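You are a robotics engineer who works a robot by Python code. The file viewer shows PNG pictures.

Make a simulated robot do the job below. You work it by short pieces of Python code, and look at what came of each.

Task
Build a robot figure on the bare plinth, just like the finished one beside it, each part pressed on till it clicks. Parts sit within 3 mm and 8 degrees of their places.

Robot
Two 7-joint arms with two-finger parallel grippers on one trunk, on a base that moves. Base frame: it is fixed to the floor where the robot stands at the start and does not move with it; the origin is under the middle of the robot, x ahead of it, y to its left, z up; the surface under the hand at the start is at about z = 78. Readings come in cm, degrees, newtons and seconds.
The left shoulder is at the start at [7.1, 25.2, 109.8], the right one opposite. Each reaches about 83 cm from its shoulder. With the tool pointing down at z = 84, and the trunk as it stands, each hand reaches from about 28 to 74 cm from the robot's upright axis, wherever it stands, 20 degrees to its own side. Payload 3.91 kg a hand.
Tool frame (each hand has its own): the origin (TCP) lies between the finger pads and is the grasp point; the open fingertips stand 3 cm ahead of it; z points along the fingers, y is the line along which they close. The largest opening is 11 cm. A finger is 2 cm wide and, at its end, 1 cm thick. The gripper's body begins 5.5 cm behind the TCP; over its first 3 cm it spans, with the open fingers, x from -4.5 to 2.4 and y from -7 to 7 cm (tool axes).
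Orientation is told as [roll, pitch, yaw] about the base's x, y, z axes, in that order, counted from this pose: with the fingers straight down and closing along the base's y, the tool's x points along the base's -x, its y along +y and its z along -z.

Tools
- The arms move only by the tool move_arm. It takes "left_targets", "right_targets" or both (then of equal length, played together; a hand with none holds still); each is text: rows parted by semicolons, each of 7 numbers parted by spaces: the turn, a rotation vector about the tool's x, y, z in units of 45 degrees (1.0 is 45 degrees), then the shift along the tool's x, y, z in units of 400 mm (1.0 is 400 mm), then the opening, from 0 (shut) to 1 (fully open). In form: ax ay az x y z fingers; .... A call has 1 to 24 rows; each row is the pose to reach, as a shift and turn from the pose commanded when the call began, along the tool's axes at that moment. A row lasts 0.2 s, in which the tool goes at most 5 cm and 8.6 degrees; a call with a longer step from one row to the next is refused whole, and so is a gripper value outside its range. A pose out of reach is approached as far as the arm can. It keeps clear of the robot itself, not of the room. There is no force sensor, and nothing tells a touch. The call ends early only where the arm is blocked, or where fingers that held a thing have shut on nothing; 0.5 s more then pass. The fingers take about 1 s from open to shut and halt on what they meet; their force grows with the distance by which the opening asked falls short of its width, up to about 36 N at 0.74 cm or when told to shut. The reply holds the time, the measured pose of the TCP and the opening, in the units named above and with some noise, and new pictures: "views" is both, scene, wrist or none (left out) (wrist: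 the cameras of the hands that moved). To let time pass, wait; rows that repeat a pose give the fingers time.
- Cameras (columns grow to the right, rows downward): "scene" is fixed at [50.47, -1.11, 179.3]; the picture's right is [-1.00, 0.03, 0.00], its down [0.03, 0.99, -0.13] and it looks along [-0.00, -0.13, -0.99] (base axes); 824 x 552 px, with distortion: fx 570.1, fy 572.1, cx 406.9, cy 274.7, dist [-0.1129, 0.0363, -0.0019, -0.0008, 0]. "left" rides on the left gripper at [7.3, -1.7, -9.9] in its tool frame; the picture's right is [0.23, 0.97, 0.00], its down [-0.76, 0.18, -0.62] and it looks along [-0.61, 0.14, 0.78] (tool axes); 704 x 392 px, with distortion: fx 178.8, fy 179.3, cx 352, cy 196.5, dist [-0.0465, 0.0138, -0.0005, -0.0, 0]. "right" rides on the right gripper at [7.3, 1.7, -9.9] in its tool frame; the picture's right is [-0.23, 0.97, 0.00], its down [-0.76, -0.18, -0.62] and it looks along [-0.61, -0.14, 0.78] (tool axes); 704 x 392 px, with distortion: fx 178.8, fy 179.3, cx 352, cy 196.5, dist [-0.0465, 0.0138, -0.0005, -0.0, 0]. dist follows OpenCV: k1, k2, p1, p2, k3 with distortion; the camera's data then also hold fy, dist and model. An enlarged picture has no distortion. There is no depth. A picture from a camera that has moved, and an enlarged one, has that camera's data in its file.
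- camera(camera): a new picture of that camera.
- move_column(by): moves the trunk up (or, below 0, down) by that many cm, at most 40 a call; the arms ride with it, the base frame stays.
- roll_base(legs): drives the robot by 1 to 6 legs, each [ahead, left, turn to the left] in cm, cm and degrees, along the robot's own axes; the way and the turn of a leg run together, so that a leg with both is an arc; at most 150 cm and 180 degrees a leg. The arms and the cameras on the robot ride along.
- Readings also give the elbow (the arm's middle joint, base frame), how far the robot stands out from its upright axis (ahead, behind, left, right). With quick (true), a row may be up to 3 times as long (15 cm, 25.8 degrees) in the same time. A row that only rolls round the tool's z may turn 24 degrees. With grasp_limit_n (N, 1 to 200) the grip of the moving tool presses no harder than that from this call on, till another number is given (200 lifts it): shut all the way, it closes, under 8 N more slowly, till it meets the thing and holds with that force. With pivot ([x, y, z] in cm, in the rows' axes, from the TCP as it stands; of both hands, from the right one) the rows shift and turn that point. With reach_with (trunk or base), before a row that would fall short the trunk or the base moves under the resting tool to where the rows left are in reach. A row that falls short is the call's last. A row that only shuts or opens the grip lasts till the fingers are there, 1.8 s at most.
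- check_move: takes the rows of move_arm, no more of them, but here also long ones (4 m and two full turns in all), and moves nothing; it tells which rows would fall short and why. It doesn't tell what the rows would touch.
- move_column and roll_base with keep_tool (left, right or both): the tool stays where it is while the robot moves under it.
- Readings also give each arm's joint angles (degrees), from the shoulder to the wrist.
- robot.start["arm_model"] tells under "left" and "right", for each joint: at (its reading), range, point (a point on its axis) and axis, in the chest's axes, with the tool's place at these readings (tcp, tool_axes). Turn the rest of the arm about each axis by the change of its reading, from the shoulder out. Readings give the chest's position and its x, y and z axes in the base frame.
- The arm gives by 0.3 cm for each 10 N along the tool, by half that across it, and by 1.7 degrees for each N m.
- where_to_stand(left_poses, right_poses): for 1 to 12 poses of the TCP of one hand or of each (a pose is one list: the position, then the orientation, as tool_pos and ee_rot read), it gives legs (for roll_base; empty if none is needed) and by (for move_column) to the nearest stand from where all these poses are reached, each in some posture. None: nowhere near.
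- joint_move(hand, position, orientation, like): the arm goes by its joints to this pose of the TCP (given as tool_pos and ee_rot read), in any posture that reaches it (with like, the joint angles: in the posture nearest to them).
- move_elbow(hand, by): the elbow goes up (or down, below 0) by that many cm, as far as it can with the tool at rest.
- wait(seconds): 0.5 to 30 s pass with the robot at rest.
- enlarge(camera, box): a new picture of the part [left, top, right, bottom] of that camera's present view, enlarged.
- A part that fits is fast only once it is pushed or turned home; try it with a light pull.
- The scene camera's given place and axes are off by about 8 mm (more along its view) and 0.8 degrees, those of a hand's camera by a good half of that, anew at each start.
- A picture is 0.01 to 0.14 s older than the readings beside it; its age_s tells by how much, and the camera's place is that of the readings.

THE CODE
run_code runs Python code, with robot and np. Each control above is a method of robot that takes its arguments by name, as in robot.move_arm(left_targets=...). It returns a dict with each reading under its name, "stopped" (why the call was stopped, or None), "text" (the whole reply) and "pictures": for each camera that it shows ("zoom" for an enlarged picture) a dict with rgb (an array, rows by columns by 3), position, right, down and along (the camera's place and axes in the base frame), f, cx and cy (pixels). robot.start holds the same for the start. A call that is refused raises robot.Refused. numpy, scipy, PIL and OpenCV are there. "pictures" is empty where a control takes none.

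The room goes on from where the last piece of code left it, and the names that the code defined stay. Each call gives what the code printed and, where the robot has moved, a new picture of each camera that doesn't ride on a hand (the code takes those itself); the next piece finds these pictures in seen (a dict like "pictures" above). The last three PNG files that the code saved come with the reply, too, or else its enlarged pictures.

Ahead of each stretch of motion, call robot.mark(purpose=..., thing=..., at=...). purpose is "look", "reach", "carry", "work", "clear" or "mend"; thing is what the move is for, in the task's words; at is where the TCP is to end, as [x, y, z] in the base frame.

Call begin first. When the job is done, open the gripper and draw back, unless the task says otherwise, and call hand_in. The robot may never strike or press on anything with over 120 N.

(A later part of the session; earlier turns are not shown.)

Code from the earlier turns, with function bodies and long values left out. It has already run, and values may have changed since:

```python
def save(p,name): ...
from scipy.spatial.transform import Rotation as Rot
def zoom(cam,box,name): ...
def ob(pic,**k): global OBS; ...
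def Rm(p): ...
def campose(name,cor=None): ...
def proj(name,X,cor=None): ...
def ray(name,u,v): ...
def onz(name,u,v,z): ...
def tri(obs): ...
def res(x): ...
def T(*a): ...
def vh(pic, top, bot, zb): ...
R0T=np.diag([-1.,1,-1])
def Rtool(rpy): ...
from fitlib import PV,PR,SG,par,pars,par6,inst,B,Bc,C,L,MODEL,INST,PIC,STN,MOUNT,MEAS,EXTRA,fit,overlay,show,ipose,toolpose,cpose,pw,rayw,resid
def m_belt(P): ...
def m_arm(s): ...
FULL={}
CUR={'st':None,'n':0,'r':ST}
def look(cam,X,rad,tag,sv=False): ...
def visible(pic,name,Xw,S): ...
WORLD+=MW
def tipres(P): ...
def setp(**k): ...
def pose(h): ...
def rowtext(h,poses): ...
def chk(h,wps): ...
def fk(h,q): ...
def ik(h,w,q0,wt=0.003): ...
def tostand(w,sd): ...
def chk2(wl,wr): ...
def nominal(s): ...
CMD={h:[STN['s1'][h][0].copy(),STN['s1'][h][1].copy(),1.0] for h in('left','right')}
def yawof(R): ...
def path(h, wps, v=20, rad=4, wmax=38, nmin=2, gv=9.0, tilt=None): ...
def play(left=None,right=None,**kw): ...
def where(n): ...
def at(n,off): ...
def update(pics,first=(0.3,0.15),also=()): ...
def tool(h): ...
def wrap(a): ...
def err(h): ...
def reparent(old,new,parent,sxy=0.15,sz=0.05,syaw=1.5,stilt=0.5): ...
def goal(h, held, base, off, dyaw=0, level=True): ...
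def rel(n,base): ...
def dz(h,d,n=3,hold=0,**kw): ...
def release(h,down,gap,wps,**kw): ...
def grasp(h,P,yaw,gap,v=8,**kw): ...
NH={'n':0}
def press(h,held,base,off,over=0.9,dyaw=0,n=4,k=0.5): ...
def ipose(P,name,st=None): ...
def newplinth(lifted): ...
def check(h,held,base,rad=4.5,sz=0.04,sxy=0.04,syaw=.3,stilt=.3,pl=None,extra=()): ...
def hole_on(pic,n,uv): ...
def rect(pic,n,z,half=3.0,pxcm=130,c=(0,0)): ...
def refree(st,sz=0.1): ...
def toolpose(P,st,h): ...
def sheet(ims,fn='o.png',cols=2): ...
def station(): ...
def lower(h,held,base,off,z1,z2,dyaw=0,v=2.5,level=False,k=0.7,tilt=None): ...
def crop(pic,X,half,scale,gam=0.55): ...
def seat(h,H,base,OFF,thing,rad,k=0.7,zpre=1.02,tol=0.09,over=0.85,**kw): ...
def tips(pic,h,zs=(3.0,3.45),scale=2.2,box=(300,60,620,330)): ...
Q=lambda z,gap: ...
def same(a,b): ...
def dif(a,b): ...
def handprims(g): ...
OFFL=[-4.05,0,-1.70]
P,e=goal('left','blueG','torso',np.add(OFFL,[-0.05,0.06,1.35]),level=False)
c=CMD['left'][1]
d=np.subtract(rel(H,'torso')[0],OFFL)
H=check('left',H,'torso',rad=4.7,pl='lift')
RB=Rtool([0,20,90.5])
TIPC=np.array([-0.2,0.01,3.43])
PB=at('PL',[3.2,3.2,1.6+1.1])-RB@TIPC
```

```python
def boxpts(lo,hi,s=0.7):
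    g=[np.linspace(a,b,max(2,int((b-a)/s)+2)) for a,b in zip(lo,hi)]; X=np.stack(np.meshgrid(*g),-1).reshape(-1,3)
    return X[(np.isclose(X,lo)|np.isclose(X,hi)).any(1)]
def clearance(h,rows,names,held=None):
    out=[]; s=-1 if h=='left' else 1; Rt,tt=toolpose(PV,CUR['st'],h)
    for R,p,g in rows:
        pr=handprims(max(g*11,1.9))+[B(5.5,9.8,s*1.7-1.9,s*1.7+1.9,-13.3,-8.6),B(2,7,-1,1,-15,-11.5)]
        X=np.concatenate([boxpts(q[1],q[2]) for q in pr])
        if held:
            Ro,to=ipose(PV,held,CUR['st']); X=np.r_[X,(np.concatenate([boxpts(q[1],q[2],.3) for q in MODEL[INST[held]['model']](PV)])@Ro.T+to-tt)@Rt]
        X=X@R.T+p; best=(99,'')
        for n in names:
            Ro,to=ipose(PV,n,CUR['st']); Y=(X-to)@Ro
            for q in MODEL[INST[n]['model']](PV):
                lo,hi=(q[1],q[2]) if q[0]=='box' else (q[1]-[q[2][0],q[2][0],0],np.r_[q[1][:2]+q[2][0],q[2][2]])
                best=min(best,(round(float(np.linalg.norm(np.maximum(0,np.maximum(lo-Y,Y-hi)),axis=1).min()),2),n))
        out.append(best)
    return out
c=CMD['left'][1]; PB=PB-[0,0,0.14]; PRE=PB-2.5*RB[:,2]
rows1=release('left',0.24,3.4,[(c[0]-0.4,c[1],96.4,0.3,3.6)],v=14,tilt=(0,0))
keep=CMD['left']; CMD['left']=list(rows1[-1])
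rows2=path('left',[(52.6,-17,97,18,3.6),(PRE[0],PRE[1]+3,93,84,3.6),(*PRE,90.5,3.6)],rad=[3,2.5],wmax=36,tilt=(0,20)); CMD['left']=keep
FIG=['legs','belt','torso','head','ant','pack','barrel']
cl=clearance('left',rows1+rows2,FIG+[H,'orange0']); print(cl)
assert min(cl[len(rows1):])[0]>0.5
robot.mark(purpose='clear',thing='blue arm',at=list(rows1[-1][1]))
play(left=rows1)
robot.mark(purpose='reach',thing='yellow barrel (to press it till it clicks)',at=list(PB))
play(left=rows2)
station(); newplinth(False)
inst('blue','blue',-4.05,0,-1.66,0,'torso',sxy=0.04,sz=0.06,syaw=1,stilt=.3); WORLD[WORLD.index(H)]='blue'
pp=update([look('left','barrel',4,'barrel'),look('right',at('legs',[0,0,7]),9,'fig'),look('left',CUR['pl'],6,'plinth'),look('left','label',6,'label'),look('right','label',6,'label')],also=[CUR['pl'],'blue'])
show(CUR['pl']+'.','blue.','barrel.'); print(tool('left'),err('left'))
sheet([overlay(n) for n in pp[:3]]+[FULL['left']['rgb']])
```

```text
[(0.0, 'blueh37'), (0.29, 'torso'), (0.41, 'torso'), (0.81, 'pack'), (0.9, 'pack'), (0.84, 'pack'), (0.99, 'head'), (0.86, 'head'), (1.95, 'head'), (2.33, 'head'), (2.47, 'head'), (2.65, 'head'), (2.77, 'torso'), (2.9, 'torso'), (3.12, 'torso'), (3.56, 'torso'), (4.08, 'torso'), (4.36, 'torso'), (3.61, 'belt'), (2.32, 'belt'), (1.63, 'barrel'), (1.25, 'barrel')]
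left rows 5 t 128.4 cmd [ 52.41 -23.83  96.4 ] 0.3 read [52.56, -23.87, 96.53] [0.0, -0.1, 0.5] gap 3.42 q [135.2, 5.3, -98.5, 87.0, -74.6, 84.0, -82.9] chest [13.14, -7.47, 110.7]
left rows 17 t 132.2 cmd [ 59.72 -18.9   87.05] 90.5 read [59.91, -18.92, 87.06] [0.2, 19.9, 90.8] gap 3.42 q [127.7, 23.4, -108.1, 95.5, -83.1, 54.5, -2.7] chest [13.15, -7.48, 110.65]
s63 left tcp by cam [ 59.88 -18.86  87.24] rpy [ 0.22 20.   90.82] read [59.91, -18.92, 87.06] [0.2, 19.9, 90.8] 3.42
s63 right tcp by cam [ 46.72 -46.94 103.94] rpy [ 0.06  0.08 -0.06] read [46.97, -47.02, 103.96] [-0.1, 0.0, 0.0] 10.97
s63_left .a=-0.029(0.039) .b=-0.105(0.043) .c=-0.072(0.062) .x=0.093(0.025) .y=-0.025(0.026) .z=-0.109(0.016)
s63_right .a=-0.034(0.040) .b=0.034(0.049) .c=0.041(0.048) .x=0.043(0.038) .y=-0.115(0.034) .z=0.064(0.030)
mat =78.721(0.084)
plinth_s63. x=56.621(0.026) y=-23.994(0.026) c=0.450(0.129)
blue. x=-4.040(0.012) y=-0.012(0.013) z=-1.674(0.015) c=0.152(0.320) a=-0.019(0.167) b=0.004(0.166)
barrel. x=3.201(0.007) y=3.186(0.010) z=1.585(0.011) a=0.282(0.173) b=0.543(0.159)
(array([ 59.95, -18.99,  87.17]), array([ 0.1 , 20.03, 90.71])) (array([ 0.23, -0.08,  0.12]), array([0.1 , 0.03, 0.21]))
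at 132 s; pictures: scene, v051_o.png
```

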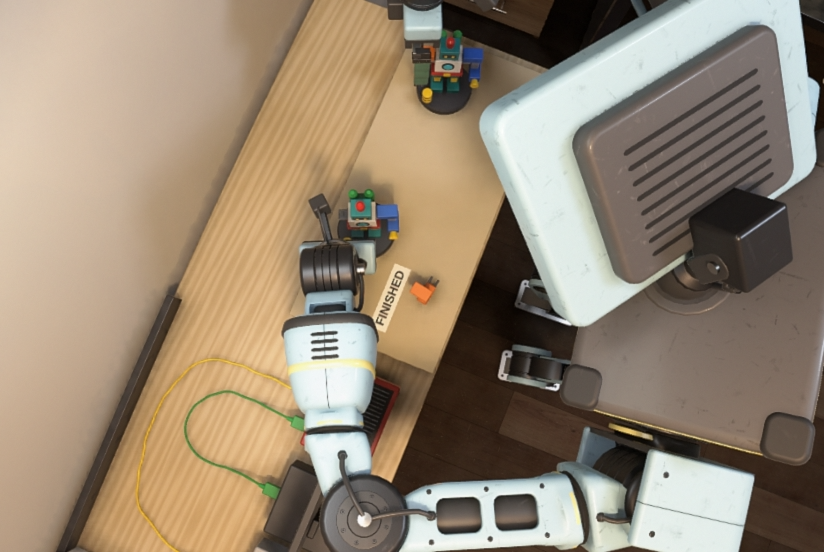

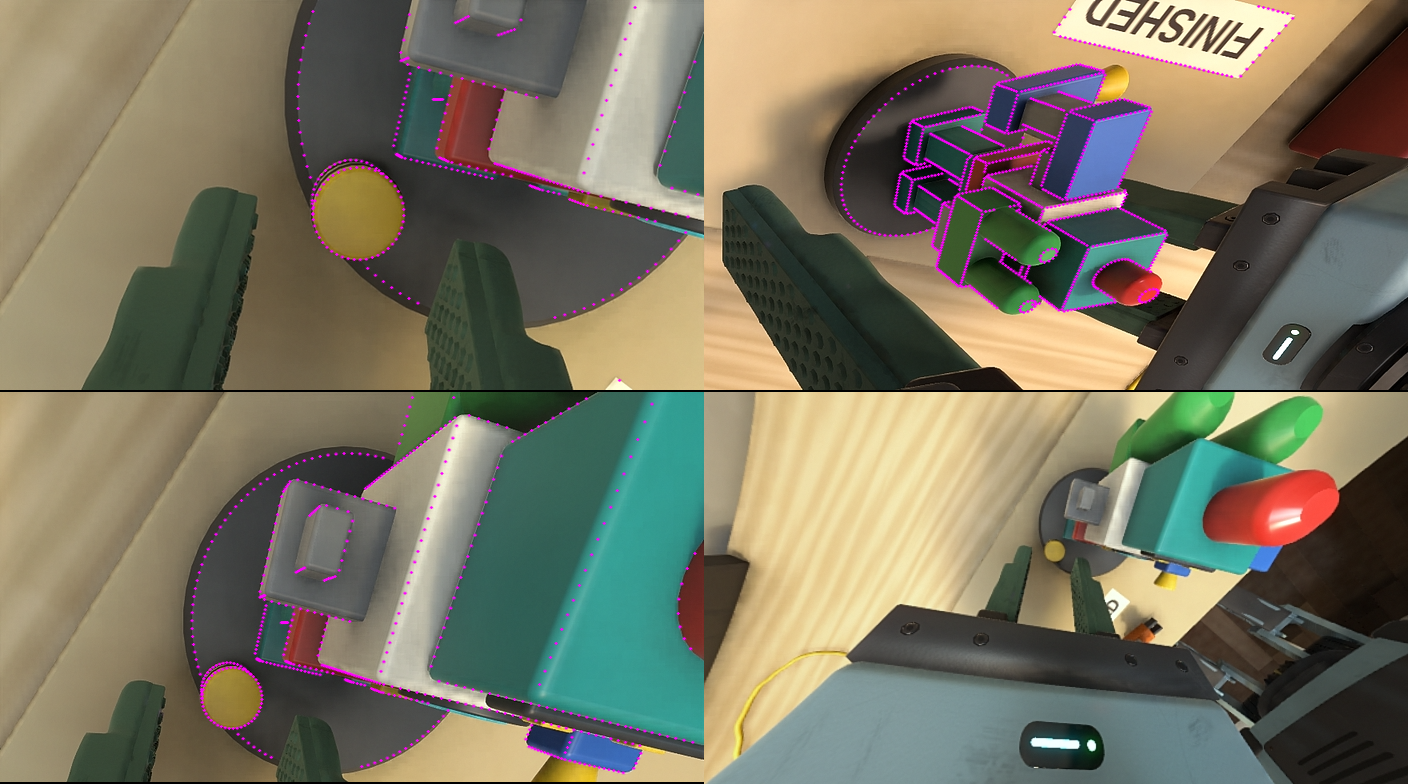

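```python
PB=at('PL',[3.2,3.25,1.6+1.1])-RB@TIPC; dt,de=err('left'); P=PB-dt*[0.85,1,0.7]
rows=path('left',[(*P,90.4,3.1)],v=6); R,p,g=rows[-1]; print(clearance('left',[(RB,PB,3.1/11)],FIG[:-1]+['blue']))
play(left=rows+[(R,p,g-0.4/11),(R,p,0.0)])
robot.mark(purpose='work',thing='yellow barrel: press home on the plinth',at=list(PB))
DP=np.array([0,-0.135,-0.8])
play(left=[(R,p+DP*f,0.0) for f in(0.25,0.75,1)])
def checkfix(lift=True):
    station(); newplinth(lift); NH['n']+=1; new='barrelc%d'%NH['n']; old=[w for w in WORLD if w.startswith('barrel')][0]
    inst(new,'barrel',3.2,3.19,1.59,0,'PL',sxy=0.04,sz=0.15,syaw=.01,stilt=.5); WORLD[WORLD.index(old)]=new
    pp=update([look('left',at('PL',[3.2,3.2,3]),4,'part'),look('right',at('legs',[0,0,7]),9,'fig'),look('left',at('PL',[0,0,1]),6,'plinth'),look('left',at('head',[0,0,1]),2.0,'head'),look('left','label',6,'label'),look('right','label',6,'label'),look('scene',at('legs',[0,0,7]),6.5,'fig')],also=[CUR['pl']])
    Rb,tb=ipose(PV,'PL',CUR['st']); Rt,tt=toolpose(PV,CUR['st'],'left')
    show(CUR['pl']+'.'); print('tip in plinth',np.round(Rb.T@(tt+Rt@TIPC-tb),3).tolist(),Rot.from_matrix(Rb.T@Rt@R0T).as_euler('xyz',degrees=True),'ERR',err('left'))
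    return pp
ppa=checkfix(); sheet([overlay(n) for n in ppa[:4]])
```

```text
[(0.27, 'legs')]
left rows 7 t 134.4 cmd [ 59.6  -19.65  84.63] 90.4 read [59.65, -19.61, 84.73] [0.2, 19.9, 90.7] gap 1.65 q [125.2, 21.7, -109.0, 93.9, -85.2, 52.8, -2.1] chest [13.15, -7.47, 110.65]
left rows 3 t 135.2 cmd [ 59.6  -19.78  83.83] 90.4 read [59.64, -19.6, 84.71] [0.0, 20.2, 90.8] gap 1.65 q [125.0, 21.7, -108.9, 93.7, -85.5, 52.5, -2.1] chest [12.94, -7.45, 110.67]
s64 left tcp by cam [ 59.62 -19.64  84.69] rpy [ 0.03 20.33 90.65] read [59.64, -19.6, 84.71] [0.0, 20.2, 90.8] 1.65
s64 right tcp by cam [ 46.73 -46.86 104.21] rpy [ 0.06 -0.07 -0.03] read [46.89, -46.88, 104.06] [-0.1, 0.0, 0.0] 10.97
s64_left .a=0.013(0.052) .b=-0.097(0.052) .c=0.021(0.060) .x=0.165(0.022) .y=0.037(0.022) .z=-0.000(0.020)
s64_right .a=-0.107(0.046) .b=0.076(0.049) .c=0.013(0.040) .x=-0.099(0.030) .y=-0.116(0.029) .z=-0.096(0.036)
mat =78.723(0.084)
plinth_s64. x=56.608(0.024) y=-24.001(0.025) z=0.010(0.017) c=0.475(0.118) a=-0.061(0.058) b=0.012(0.049)
tip in plinth [3.19, 3.272, 2.717] [-0.09 20.26 90.16] ERR (array([0.16, 0.09, 0.9 ]), array([-0.07,  0.32,  0.24]))
at 135 s; pictures: scene, v052_o.png
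```

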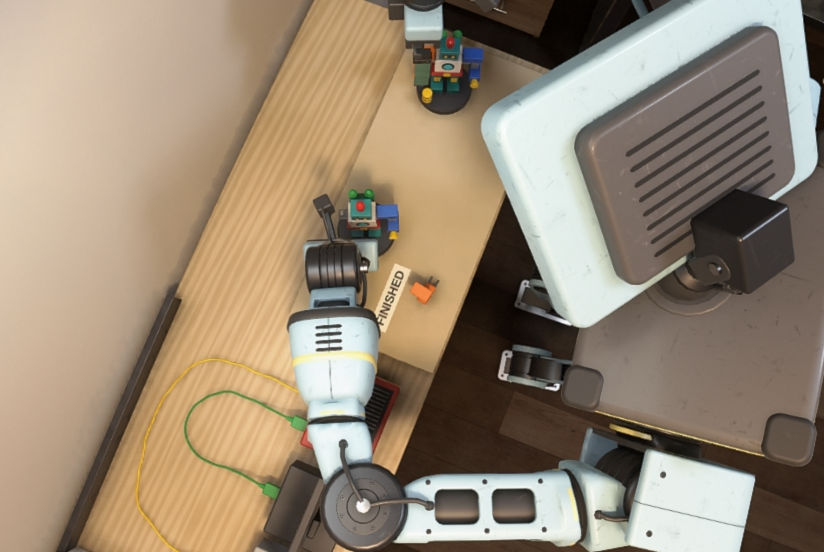

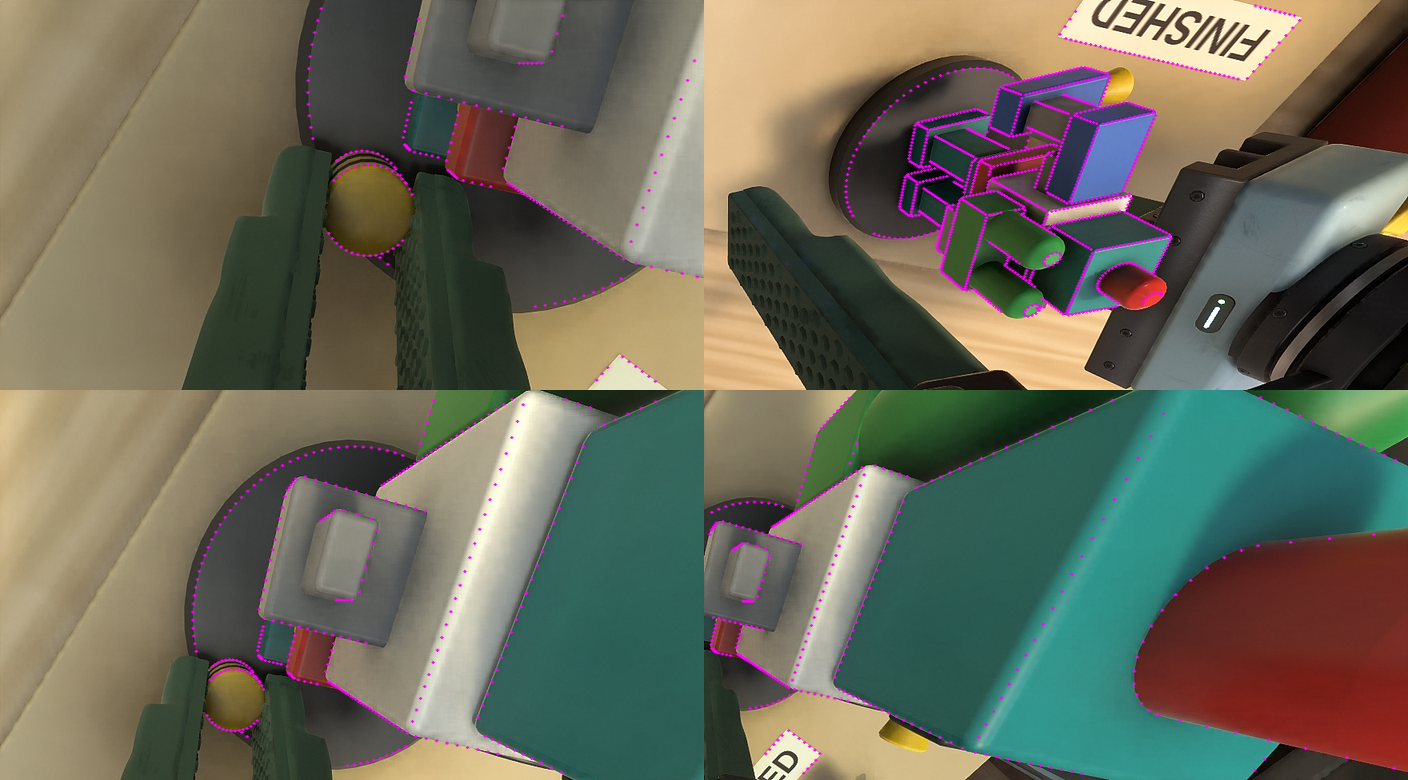

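```python
robot.mark(purpose='work',thing='yellow barrel: check with a light pull',at=list(PB))
play(left=[(R,p+DP*0.6,0.0),(R,p,0.0),(R,p+[0,0.01,0.3],0.0)])
ppb=checkfix(); sheet([overlay(ppb[0]),overlay(ppb[1]),dif(ppa[0],ppb[0]),dif(ppa[2],ppb[2])])
```

```text
left rows 3 t 136.2 cmd [ 59.6  -19.64  84.93] 90.4 read [59.58, -19.63, 84.96] [0.3, 20.0, 90.7] gap 1.65 q [125.3, 21.8, -108.7, 94.0, -85.2, 53.1, -2.1] chest [13.14, -7.52, 110.65]
s65 left tcp by cam [ 59.72 -19.68  84.83] rpy [ 0.18 19.94 90.69] read [59.58, -19.63, 84.96] [0.3, 20.0, 90.7] 1.65
s65 right tcp by cam [ 46.73 -47.   104.03] rpy [ 0.13  0.06 -0.07] read [46.96, -47.02, 103.96] [0.0, 0.0, 0.0] 10.97
s65_left .a=0.038(0.052) .b=0.028(0.053) .c=0.096(0.060) .x=0.038(0.022) .y=0.059(0.022) .z=0.014(0.021)
s65_right .a=-0.094(0.046) .b=0.074(0.049) .c=0.032(0.040) .x=0.029(0.029) .y=-0.088(0.029) .z=0.013(0.035)
mat =78.724(0.084)
plinth_s65. x=56.596(0.024) y=-24.005(0.025) z=0.071(0.018) c=0.458(0.115) a=0.714(0.058) b=-0.725(0.052)
tip in plinth [3.197, 3.32, 2.714] [ 0.99 20.6  90.61] ERR (array([ 0.14, -0.08, -0.05]), array([ 0.21, -0.1 ,  0.4 ]))
at 136 s; pictures: scene, v053_o.png
```

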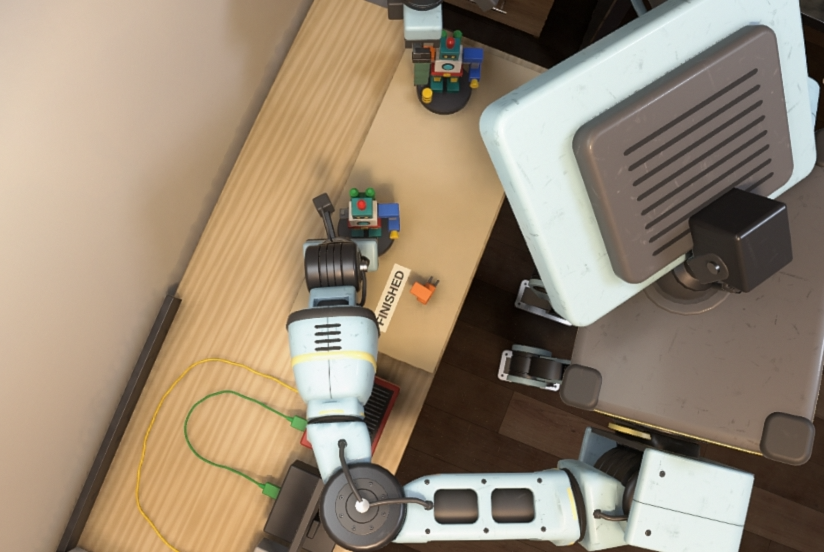

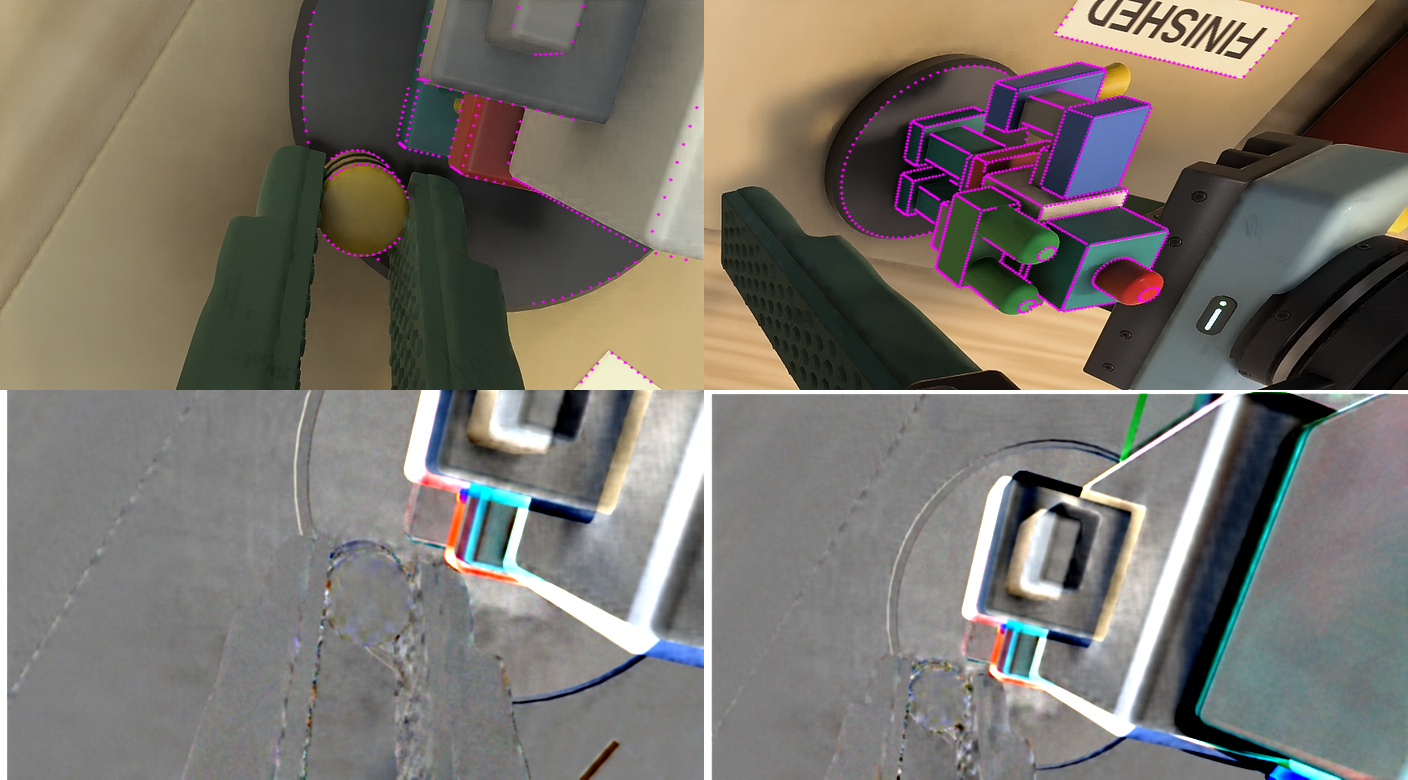

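```python
c=CMD['left'][1]-[0,0,0.28]; t,e=where('orange0'); P=at('orange0',[-0.65,0,7.6])
rows1=release('left',0.28,3.2,[(*(c-5*RB[:,2]),90.4,3.6)],v=14)
keep=CMD['left']; CMD['left']=list(rows1[-1])
rows2=path('left',[(58.5,-14,93,102,3.8),(P[0]+.3,P[1],93,e[2]-2,4.2),(P[0],P[1],P[2]+2.4,e[2],4.2)],rad=[2.5,2.5],wmax=36,tilt=(0,0)); CMD['left']=keep
cl=clearance('left',rows1+rows2,FIG+['blue','orange0']); print(cl)
assert min(cl[len(rows1):])[0]>0.5
robot.mark(purpose='clear',thing='yellow barrel',at=list(rows1[-1][1]))
play(left=rows1)
robot.mark(purpose='reach',thing='orange arm',at=list(P))
play(left=rows2)
station(); newplinth(False); WORLD[[i for i,w in enumerate(WORLD) if w.startswith('barrel')][0]]='barrel'
pp=update([look('left','orange0',4.5,'or'),look('right','orange0',5,'or'),look('right',at('legs',[0,0,7]),9,'fig'),look('scene',at('legs',[0,0,7]),6.5,'fig'),look('left','label',6,'label'),look('right','label',6,'label')],also=[CUR['pl']],first=(0.5,0.3,0.15))
show(CUR['pl']+'.','orange0'); print(tool('left'),err('left'))
sheet([overlay(n) for n in pp[:4]])
```

```text
[(0.0, 'barrel'), (0.39, 'legs'), (0.61, 'barrel'), (1.42, 'barrel'), (2.21, 'belt'), (2.3, 'belt'), (2.74, 'belt'), (4.12, 'belt'), (5.69, 'torso'), (6.18, 'blue'), (6.06, 'blue'), (5.54, 'orange0'), (5.16, 'orange0'), (5.08, 'orange0'), (4.71, 'orange0'), (3.09, 'orange0'), (1.78, 'orange0'), (1.44, 'orange0')]
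left rows 6 t 138.1 cmd [ 59.59 -17.93  89.35] 90.4 read [59.69, -17.92, 89.48] [-0.4, 20.0, 90.5] gap 3.51 q [129.8, 25.5, -106.7, 98.1, -82.4, 56.5, -2.3] chest [13.13, -7.5, 110.7]
left rows 12 t 140.8 cmd [ 47.95 -12.27  88.73] 147.35 read [48.1, -12.16, 88.78] [-0.1, 0.1, 147.2] gap 4.13 q [140.2, 19.9, -115.0, 117.2, -80.2, 66.1, 75.1] chest [13.04, -7.4, 110.77]
s66 left tcp by cam [ 48.04 -12.26  88.56] rpy [ -0.07   0.17 147.17] read [48.1, -12.16, 88.78] [-0.1, 0.1, 147.2] 4.13
s66 right tcp by cam [ 46.74 -46.98 104.02] rpy [ 0.12  0.06 -0.05] read [46.98, -47.0, 103.94] [-0.1, 0.0, 0.0] 10.97
s66_left .a=-0.041(0.065) .b=-0.045(0.072) .c=0.019(0.046) .x=0.295(0.027) .y=-0.030(0.024) .z=0.137(0.019)
s66_right .a=-0.081(0.034) .b=0.022(0.043) .c=0.010(0.036) .x=0.009(0.027) .y=-0.081(0.024) .z=-0.008(0.025)
mat =78.723(0.084)
plinth_s66. x=56.642(0.022) y=-24.005(0.022) c=0.147(0.110)
orange0 .x=47.404(0.023) .y=-11.916(0.024) .c=147.342(0.049)
(array([ 48.34, -12.39,  88.73]), array([ -0.06,   0.23, 147.19])) (array([ 0.38, -0.12,  0.01]), array([-0.06,  0.23, -0.16]))
at 141 s; pictures: scene, v054_o.png
```

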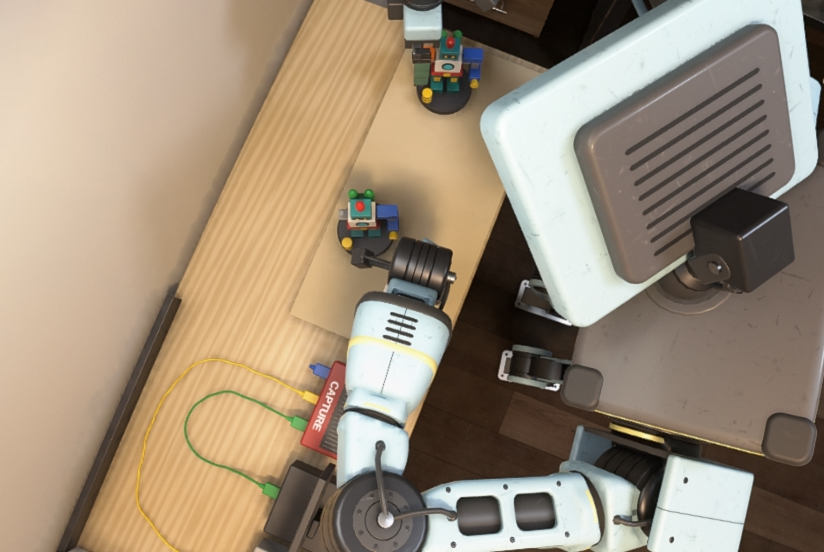

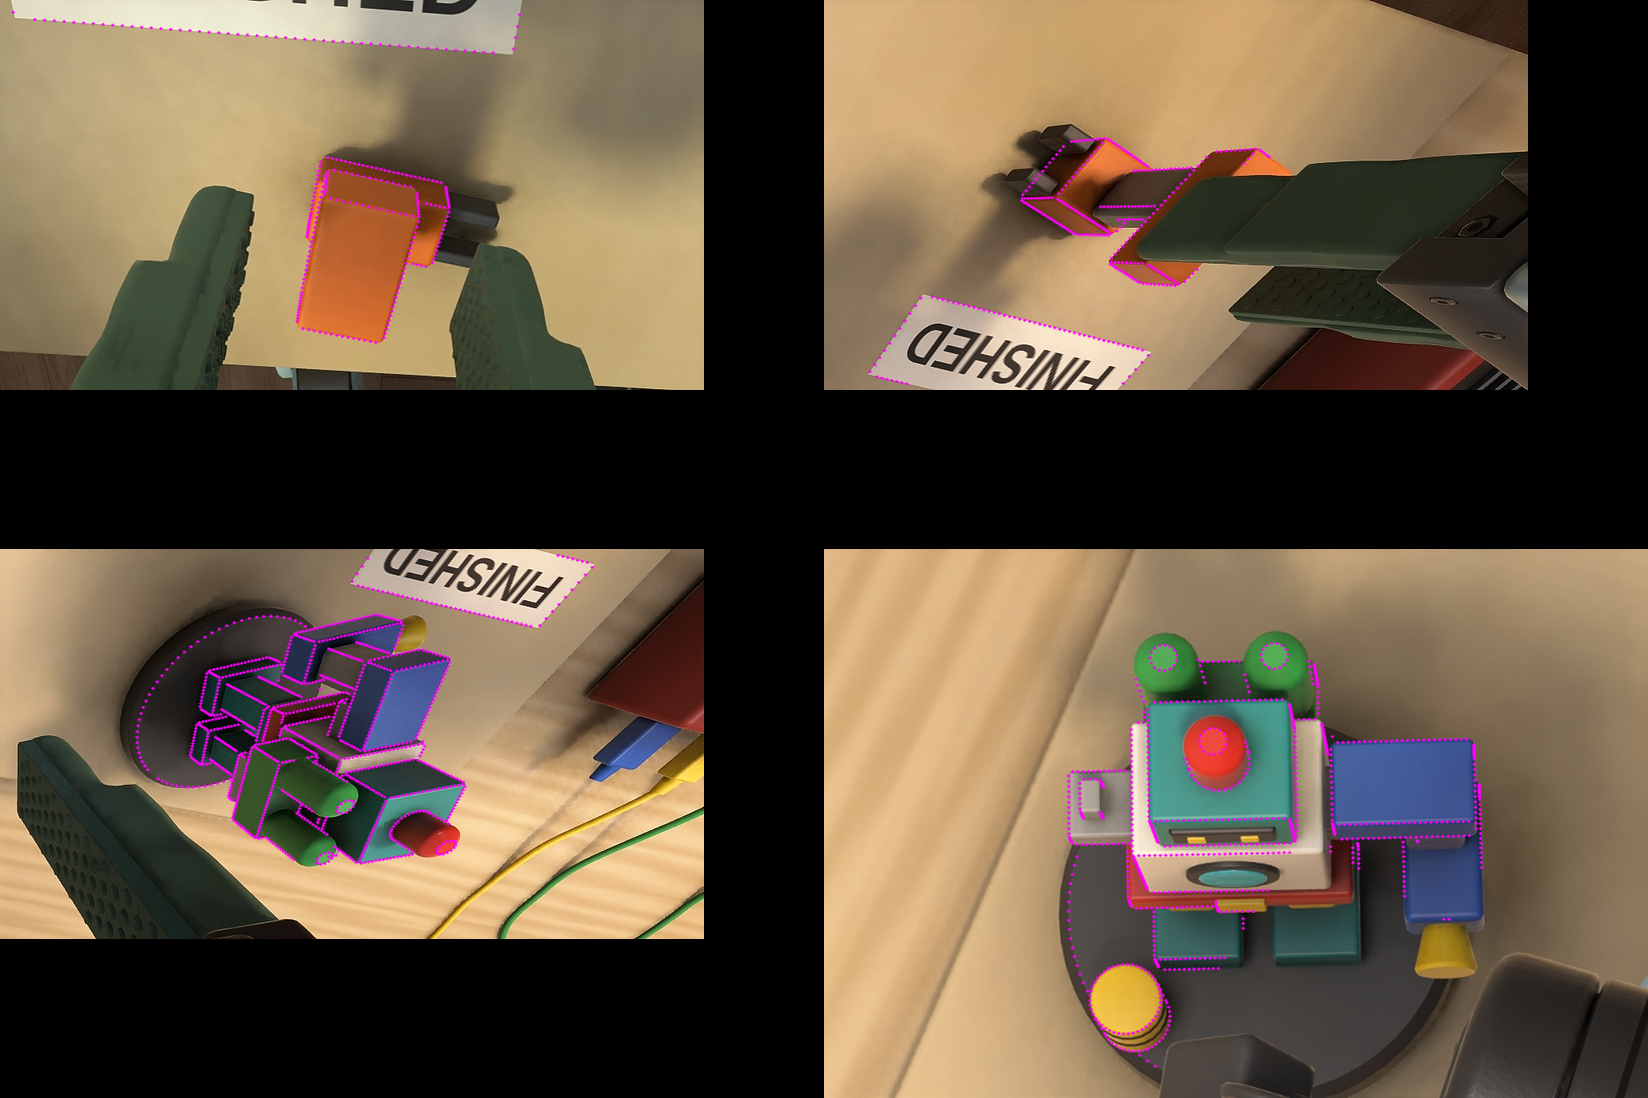

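```python
t,e=where('orange0'); P=at('orange0',[-0.65,0,7.6])
r=grasp('left',P,e[2],3.6,v=6)
station(); reparent('orange0','orangeG','left')
pq=update([look('left','orangeG',4.5,'or'),look('right','orangeG',5,'or'),look('left','label',6,'label'),look('right','label',6,'label')],also=['orangeG'],first=(0.5,0.3,0.15))
show('orangeG'); print(where('orangeG'),err('left'))
sheet([overlay(n) for n in pq[:2]])
assert 1.7<r['left_finger_gap']<2.1 and abs(PV['orangeG.x']-0.65)<0.17
OFFR=[4.05,0,-1.68]
P,e=goal('left','orangeG','torso',np.add(OFFR,[0.04,0.0,1.35]),level=False); c=CMD['left'][1]; P[:2]-=np.array([0.0,-0.11])-err('left')[0][:2]; print(P,e)
rows=path('left',[(c[0],c[1],c[2]+4.5,140,0),(57.5,-13.5,P[2]+0.8,62,0),(P[0]+1.8,P[1]+4,P[2]+0.8,e[2]+5,0),(P[0]+1.4,P[1],P[2]+0.4,e[2],0),(P[0]+0.15,P[1],P[2]+0.3,e[2],0),(*P,e[2],0)],v=14,rad=[2.2,4,2,1,0.3],wmax=40,tilt=(0,0.0))
cl=clearance('left',rows,FIG+['blue'],held='orangeG'); print(cl)
assert min(cl[:-3])[0]>0.45
robot.mark(purpose='carry',thing='orange arm',at=[P[0],P[1],P[2]-1.35])
if len(rows)>24: print(len(rows))
play(left=rows)
H=check('left','orangeG','torso',rad=4.7,sxy=.08,sz=.06,stilt=.6,extra=[('scene',at('torso',[4,0,2]),4,'or')])
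```

```text
left rows 7 t 142.9 cmd [ 47.57 -12.15  86.32] 147.42 read [47.63, -12.18, 86.35] [-0.1, 0.1, 147.7] gap 1.9 q [137.8, 19.0, -116.8, 117.6, -83.7, 64.2, 77.7] chest [13.03, -7.4, 110.77]
s67 left tcp by cam [ 47.58 -12.08  86.38] rpy [ -0.17   0.13 147.7 ] read [47.63, -12.18, 86.35] [-0.1, 0.1, 147.7] 1.9
s67 right tcp by cam [ 46.74 -46.98 104.02] rpy [ 0.12  0.07 -0.05] read [46.97, -47.0, 103.94] [0.0, 0.0, 0.0] 10.97
s67_left .a=-0.027(0.075) .b=-0.019(0.075) .c=-0.036(0.052) .x=0.291(0.026) .y=-0.139(0.025) .z=-0.048(0.021)
s67_right .a=-0.070(0.041) .b=0.001(0.056) .c=0.014(0.045) .x=0.002(0.032) .y=-0.057(0.035) .z=-0.043(0.038)
mat =78.722(0.084)
orangeG .x=0.655(0.016) .y=-0.009(0.019) .z=-7.626(0.024) .c=-0.105(0.274) .a=-0.314(0.218) .b=-0.271(0.151)
(array([ 47.37, -11.95,  78.75]), array([ -0.47,  -0.12, 147.56])) (array([ 0.32, -0.16,  0.05]), array([-0.19,  0.27,  0.24]))
[ 60.09 -23.88  94.66] [ 0.03 -0.12 -0.3 ]
[(5.23, 'head'), (5.78, 'head'), (6.16, 'ant'), (6.13, 'ant'), (6.14, 'ant'), (6.3, 'ant'), (6.56, 'ant'), (6.89, 'ant'), (7.27, 'ant'), (7.66, 'ant'), (7.38, 'torso'), (6.73, 'torso'), (6.02, 'torso'), (5.28, 'torso'), (4.51, 'torso'), (3.75, 'torso'), (3.08, 'torso'), (2.62, 'torso'), (2.27, 'torso'), (1.38, 'torso'), (0.97, 'torso'), (0.49, 'torso'), (0.25, 'torso')]
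left rows 23 t 147.8 cmd [ 60.09 -23.88  94.66] -0.3 read [60.16, -23.83, 94.71] [-0.2, -0.2, 0.0] gap 1.91 q [130.4, 4.8, -98.7, 72.4, -77.9, 85.5, -96.7] chest [13.07, -7.48, 110.64]
s68 left tcp by cam [ 60.1  -23.85  94.71] rpy [-0.34 -0.23 -0.09] read [60.16, -23.83, 94.71] [-0.2, -0.2, 0.0] 1.91
s68 right tcp by cam [ 46.75 -46.96 104.02] rpy [ 0.12  0.07 -0.04] read [46.98, -46.99, 103.94] [0.0, 0.0, 0.0] 10.97
s68_left .a=0.015(0.033) .b=0.046(0.041) .c=0.083(0.039) .x=-0.028(0.017) .y=0.007(0.017) .z=-0.054(0.016)
s68_right .a=-0.062(0.034) .b=0.010(0.036) .c=-0.001(0.036) .x=-0.011(0.024) .y=-0.073(0.022) .z=-0.041(0.021)
mat =78.723(0.084)
orangeh40. x=0.666(0.040) y=-0.007(0.039) z=-7.624(0.042) c=-0.127(0.261) a=-0.330(0.369) b=-0.543(0.355)
REL ([4.145, 0.026, -0.34], array([-0.63, -0.74,  0.05])) ERR (array([-0.  , -0.06,  0.04]), array([-0.32, -0.19,  0.3 ]))
at 148 s; pictures: scene, v055_o.png, v056_o2.png
```

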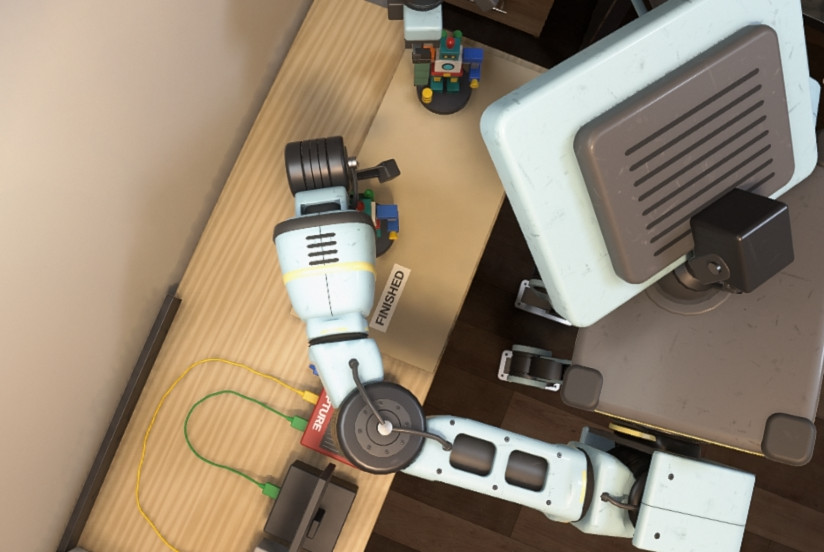

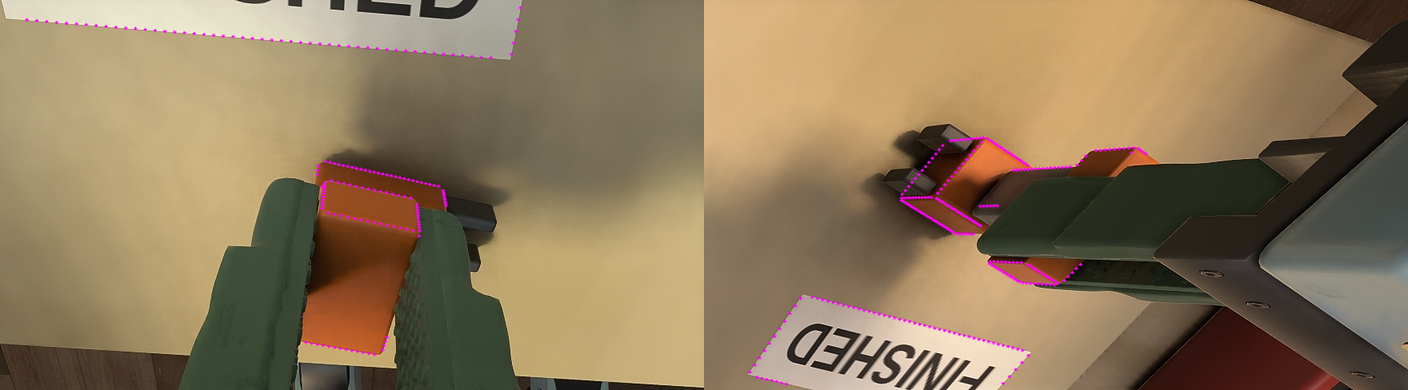

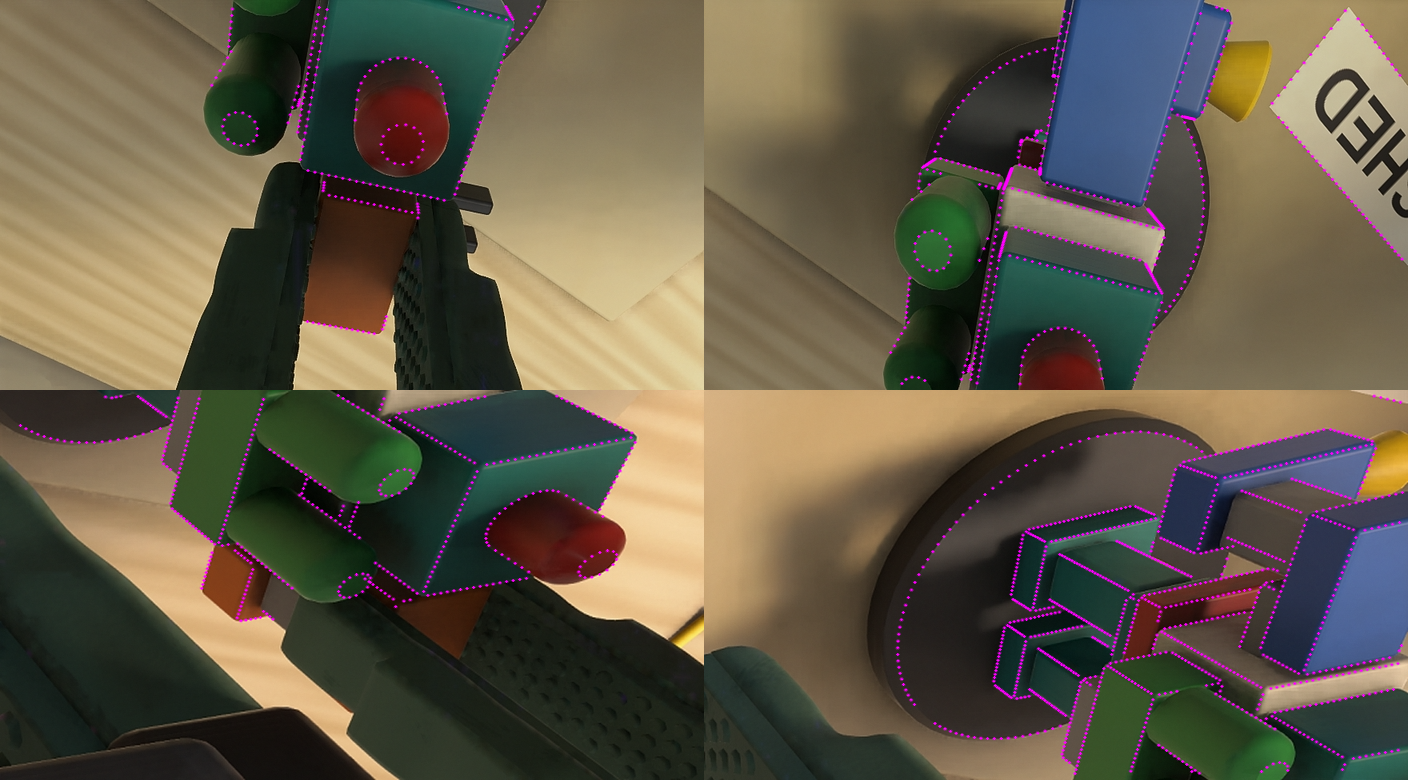

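```python
c=CMD['left'][1]
robot.mark(purpose='work',thing='orange arm: press home on the shoulder bracket',at=[float(c[0]),float(c[1]),float(c[2]-1.4)])
print(H,OFFR,CMD['left'])
lower('left',H,'torso',OFFR,1.1,0.25,level=True,k=0.8)
H=check('left',H,'torso',rad=4.7,sz=0.08)
print(H, err('left'))
```

```text
orangeh40 [4.05, 0, -1.68] [array([[-1.  ,  0.01,  0.  ],
       [ 0.01,  1.  ,  0.  ],
       [ 0.  ,  0.  , -1.  ]]), array([ 60.09, -23.88,  94.66]), 0]
left rows 5 t 149.0 cmd [ 60.09 -23.96  93.58] -0.34 read [60.19, -24.06, 93.66] [0.5, 0.9, -0.3] gap 1.91 q [129.2, 4.0, -99.1, 70.8, -77.8, 85.8, -97.9] chest [13.07, -7.48, 110.63]
s69 left tcp by cam [ 60.16 -24.03  93.53] rpy [ 0.55  0.86 -0.43] read [60.19, -24.06, 93.66] [0.5, 0.9, -0.3] 1.91
s69 right tcp by cam [ 46.74 -46.99 104.01] rpy [ 0.12  0.07 -0.06] read [46.98, -47.01, 103.93] [0.0, 0.0, 0.0] 10.97
s69_left .a=-0.037(0.033) .b=0.054(0.040) .c=0.109(0.037) .x=-0.060(0.016) .y=0.092(0.016) .z=0.001(0.015)
s69_right .a=-0.034(0.034) .b=0.028(0.035) .c=-0.019(0.035) .x=-0.012(0.024) .y=-0.083(0.021) .z=-0.031(0.021)
mat =78.722(0.084)
orangeh41. x=0.659(0.027) y=-0.003(0.024) z=-7.621(0.038) c=-0.126(0.293) a=-0.278(0.230) b=-0.514(0.245)
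REL ([4.019, 0.047, -1.477], array([ 0.25,  0.39, -0.26])) ERR (array([ 0.02, -0.07, -0.01]), array([-0.12,  0.17,  0.02]))
orangeh41 (array([ 0.02, -0.07, -0.01]), array([-0.12,  0.17,  0.02]))
at 149 s; pictures: scene, v057_o2.png
```

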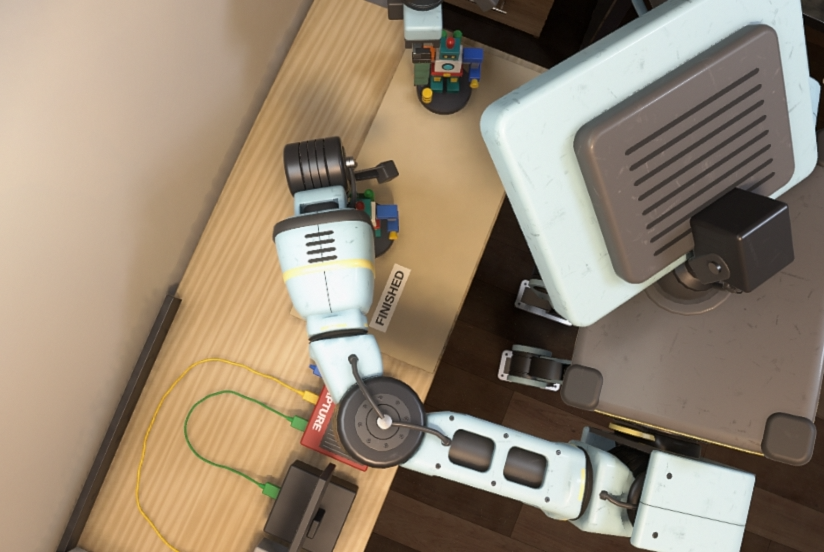

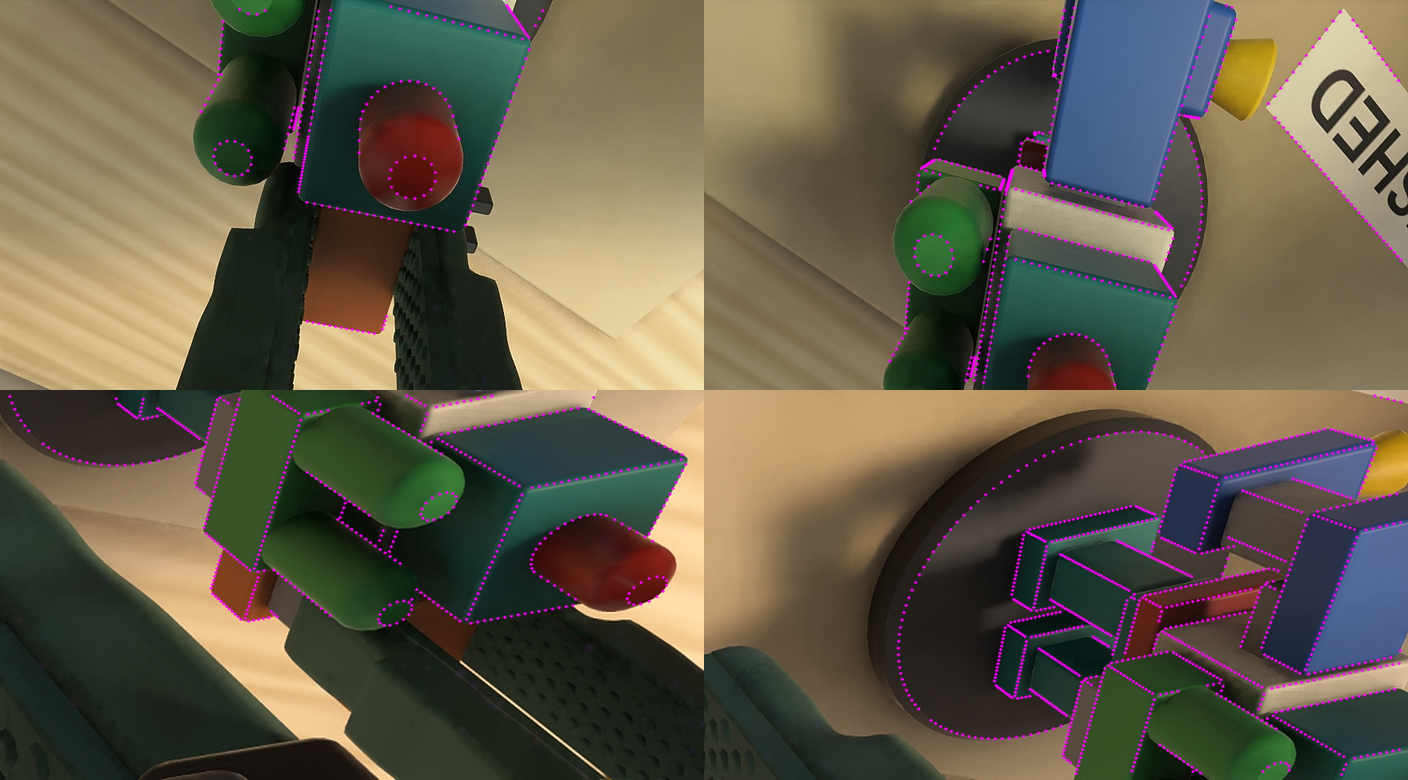

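```python
press('left',H,'torso',OFFR,over=0.65-max(0,err('left')[0][2]),n=3)
H=check('left',H,'torso',rad=4.7,sz=0.1,pl='lift')
print(H, err('left'))
```

```text
left rows 3 t 149.8 cmd [ 60.11 -23.99  92.73] -0.34 read [60.24, -24.0, 93.35] [0.4, 0.6, -0.3] gap 1.91 q [128.9, 4.0, -99.2, 70.8, -78.2, 85.4, -97.8] chest [13.06, -7.44, 110.78]
s70 left tcp by cam [ 60.22 -23.95  93.25] rpy [ 0.44  0.56 -0.38] read [60.24, -24.0, 93.35] [0.4, 0.6, -0.3] 1.91
s70 right tcp by cam [ 46.66 -46.99 104.02] rpy [ 0.02  0.07 -0.07] read [46.91, -46.97, 103.98] [-0.1, 0.0, 0.0] 10.97
s70_left .a=-0.009(0.054) .b=0.044(0.059) .c=0.043(0.049) .x=-0.126(0.022) .y=-0.024(0.027) .z=0.039(0.028)
s70_right .a=0.015(0.049) .b=-0.019(0.060) .c=-0.003(0.049) .x=0.011(0.037) .y=-0.026(0.032) .z=0.003(0.038)
mat =78.722(0.084)
orangeh42. x=0.665(0.031) y=-0.006(0.026) z=-7.624(0.041) c=-0.117(0.293) a=-0.280(0.242) b=-0.541(0.252)
plinth_s70. x=56.636(0.025) y=-24.008(0.028) z=0.009(0.026) c=0.068(0.105) a=0.111(0.062) b=0.162(0.066)
REL ([4.045, 0.012, -1.711], array([ 0.06, -0.11, -0.23])) ERR (array([ 0.  , -0.08,  0.61]), array([-0.19, -0.14,  0.  ]))
orangeh42 (array([ 0.  , -0.08,  0.61]), array([-0.19, -0.14,  0.  ]))
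at 150 s; pictures: scene, v058_o2.png
```

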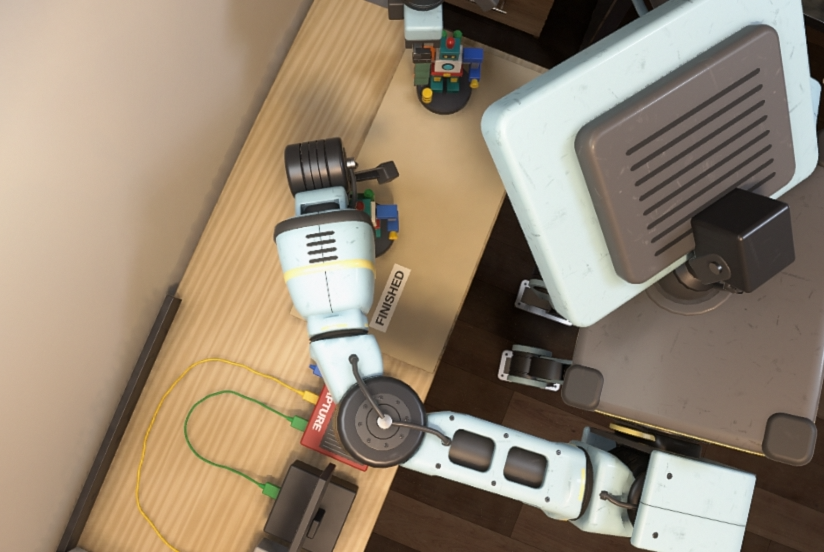

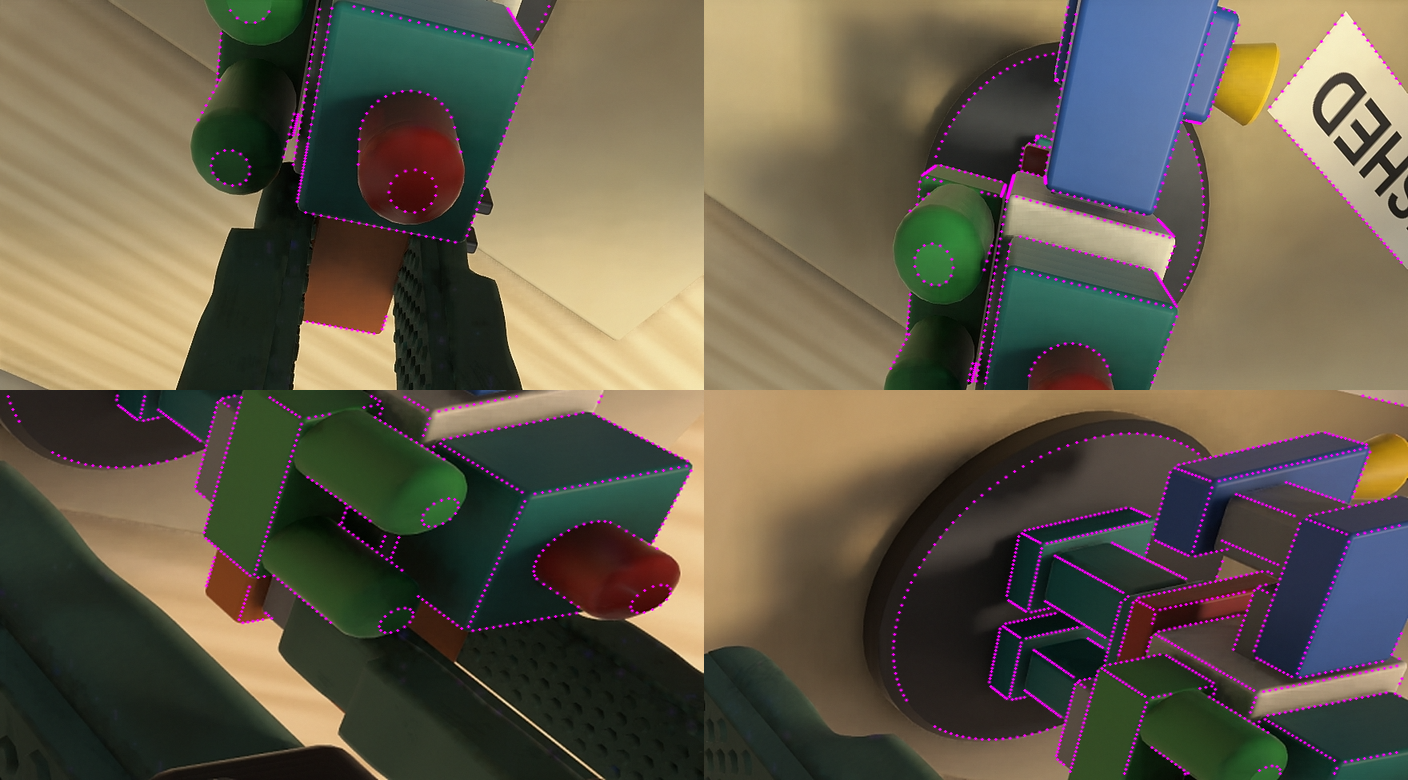

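```python
c=CMD['left'][1]; ez=err('left')[0][2]
robot.mark(purpose='work',thing='orange arm: check the click with a light pull',at=[float(c[0]),float(c[1]),float(c[2]+ez+0.24)])
dz('left',ez+0.24,3)
H=check('left',H,'torso',rad=4.7,pl='lift')
print(H, err('left'))
```

```text
left rows 3 t 150.6 cmd [ 60.11 -23.99  93.57] -0.34 read [60.26, -24.01, 93.38] [0.5, 0.6, -0.4] gap 1.91 q [129.0, 4.0, -99.1, 71.0, -78.1, 85.6, -97.7] chest [13.12, -7.47, 110.66]
s71 left tcp by cam [ 60.1  -23.97  93.33] rpy [ 0.5   0.73 -0.25] read [60.26, -24.01, 93.38] [0.5, 0.6, -0.4] 1.91
s71 right tcp by cam [ 46.84 -47.08 104.02] rpy [ 0.03  0.05 -0.05] read [46.99, -47.01, 103.92] [0.0, 0.0, 0.0] 10.97
s71_left .a=-0.022(0.053) .b=-0.032(0.059) .c=-0.046(0.048) .x=0.045(0.022) .y=0.015(0.027) .z=0.010(0.028)
s71_right .a=0.011(0.049) .b=0.049(0.059) .c=0.020(0.048) .x=-0.066(0.037) .y=0.014(0.032) .z=-0.016(0.038)
mat =78.721(0.084)
orangeh43. x=0.662(0.024) y=-0.003(0.023) z=-7.624(0.029) c=-0.113(0.293) a=-0.258(0.228) b=-0.525(0.241)
plinth_s71. x=56.660(0.025) y=-23.981(0.028) z=0.059(0.026) c=0.131(0.103) a=0.110(0.061) b=0.262(0.065)
REL ([4.043, 0.018, -1.701], array([ 0.13, -0.1 , -0.25])) ERR (array([ 0.05, -0.06, -0.19]), array([-0.14, -0.05,  0.04]))
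orangeh43 (array([ 0.05, -0.06, -0.19]), array([-0.14, -0.05,  0.04]))
at 151 s; pictures: scene, v059_o2.png
```

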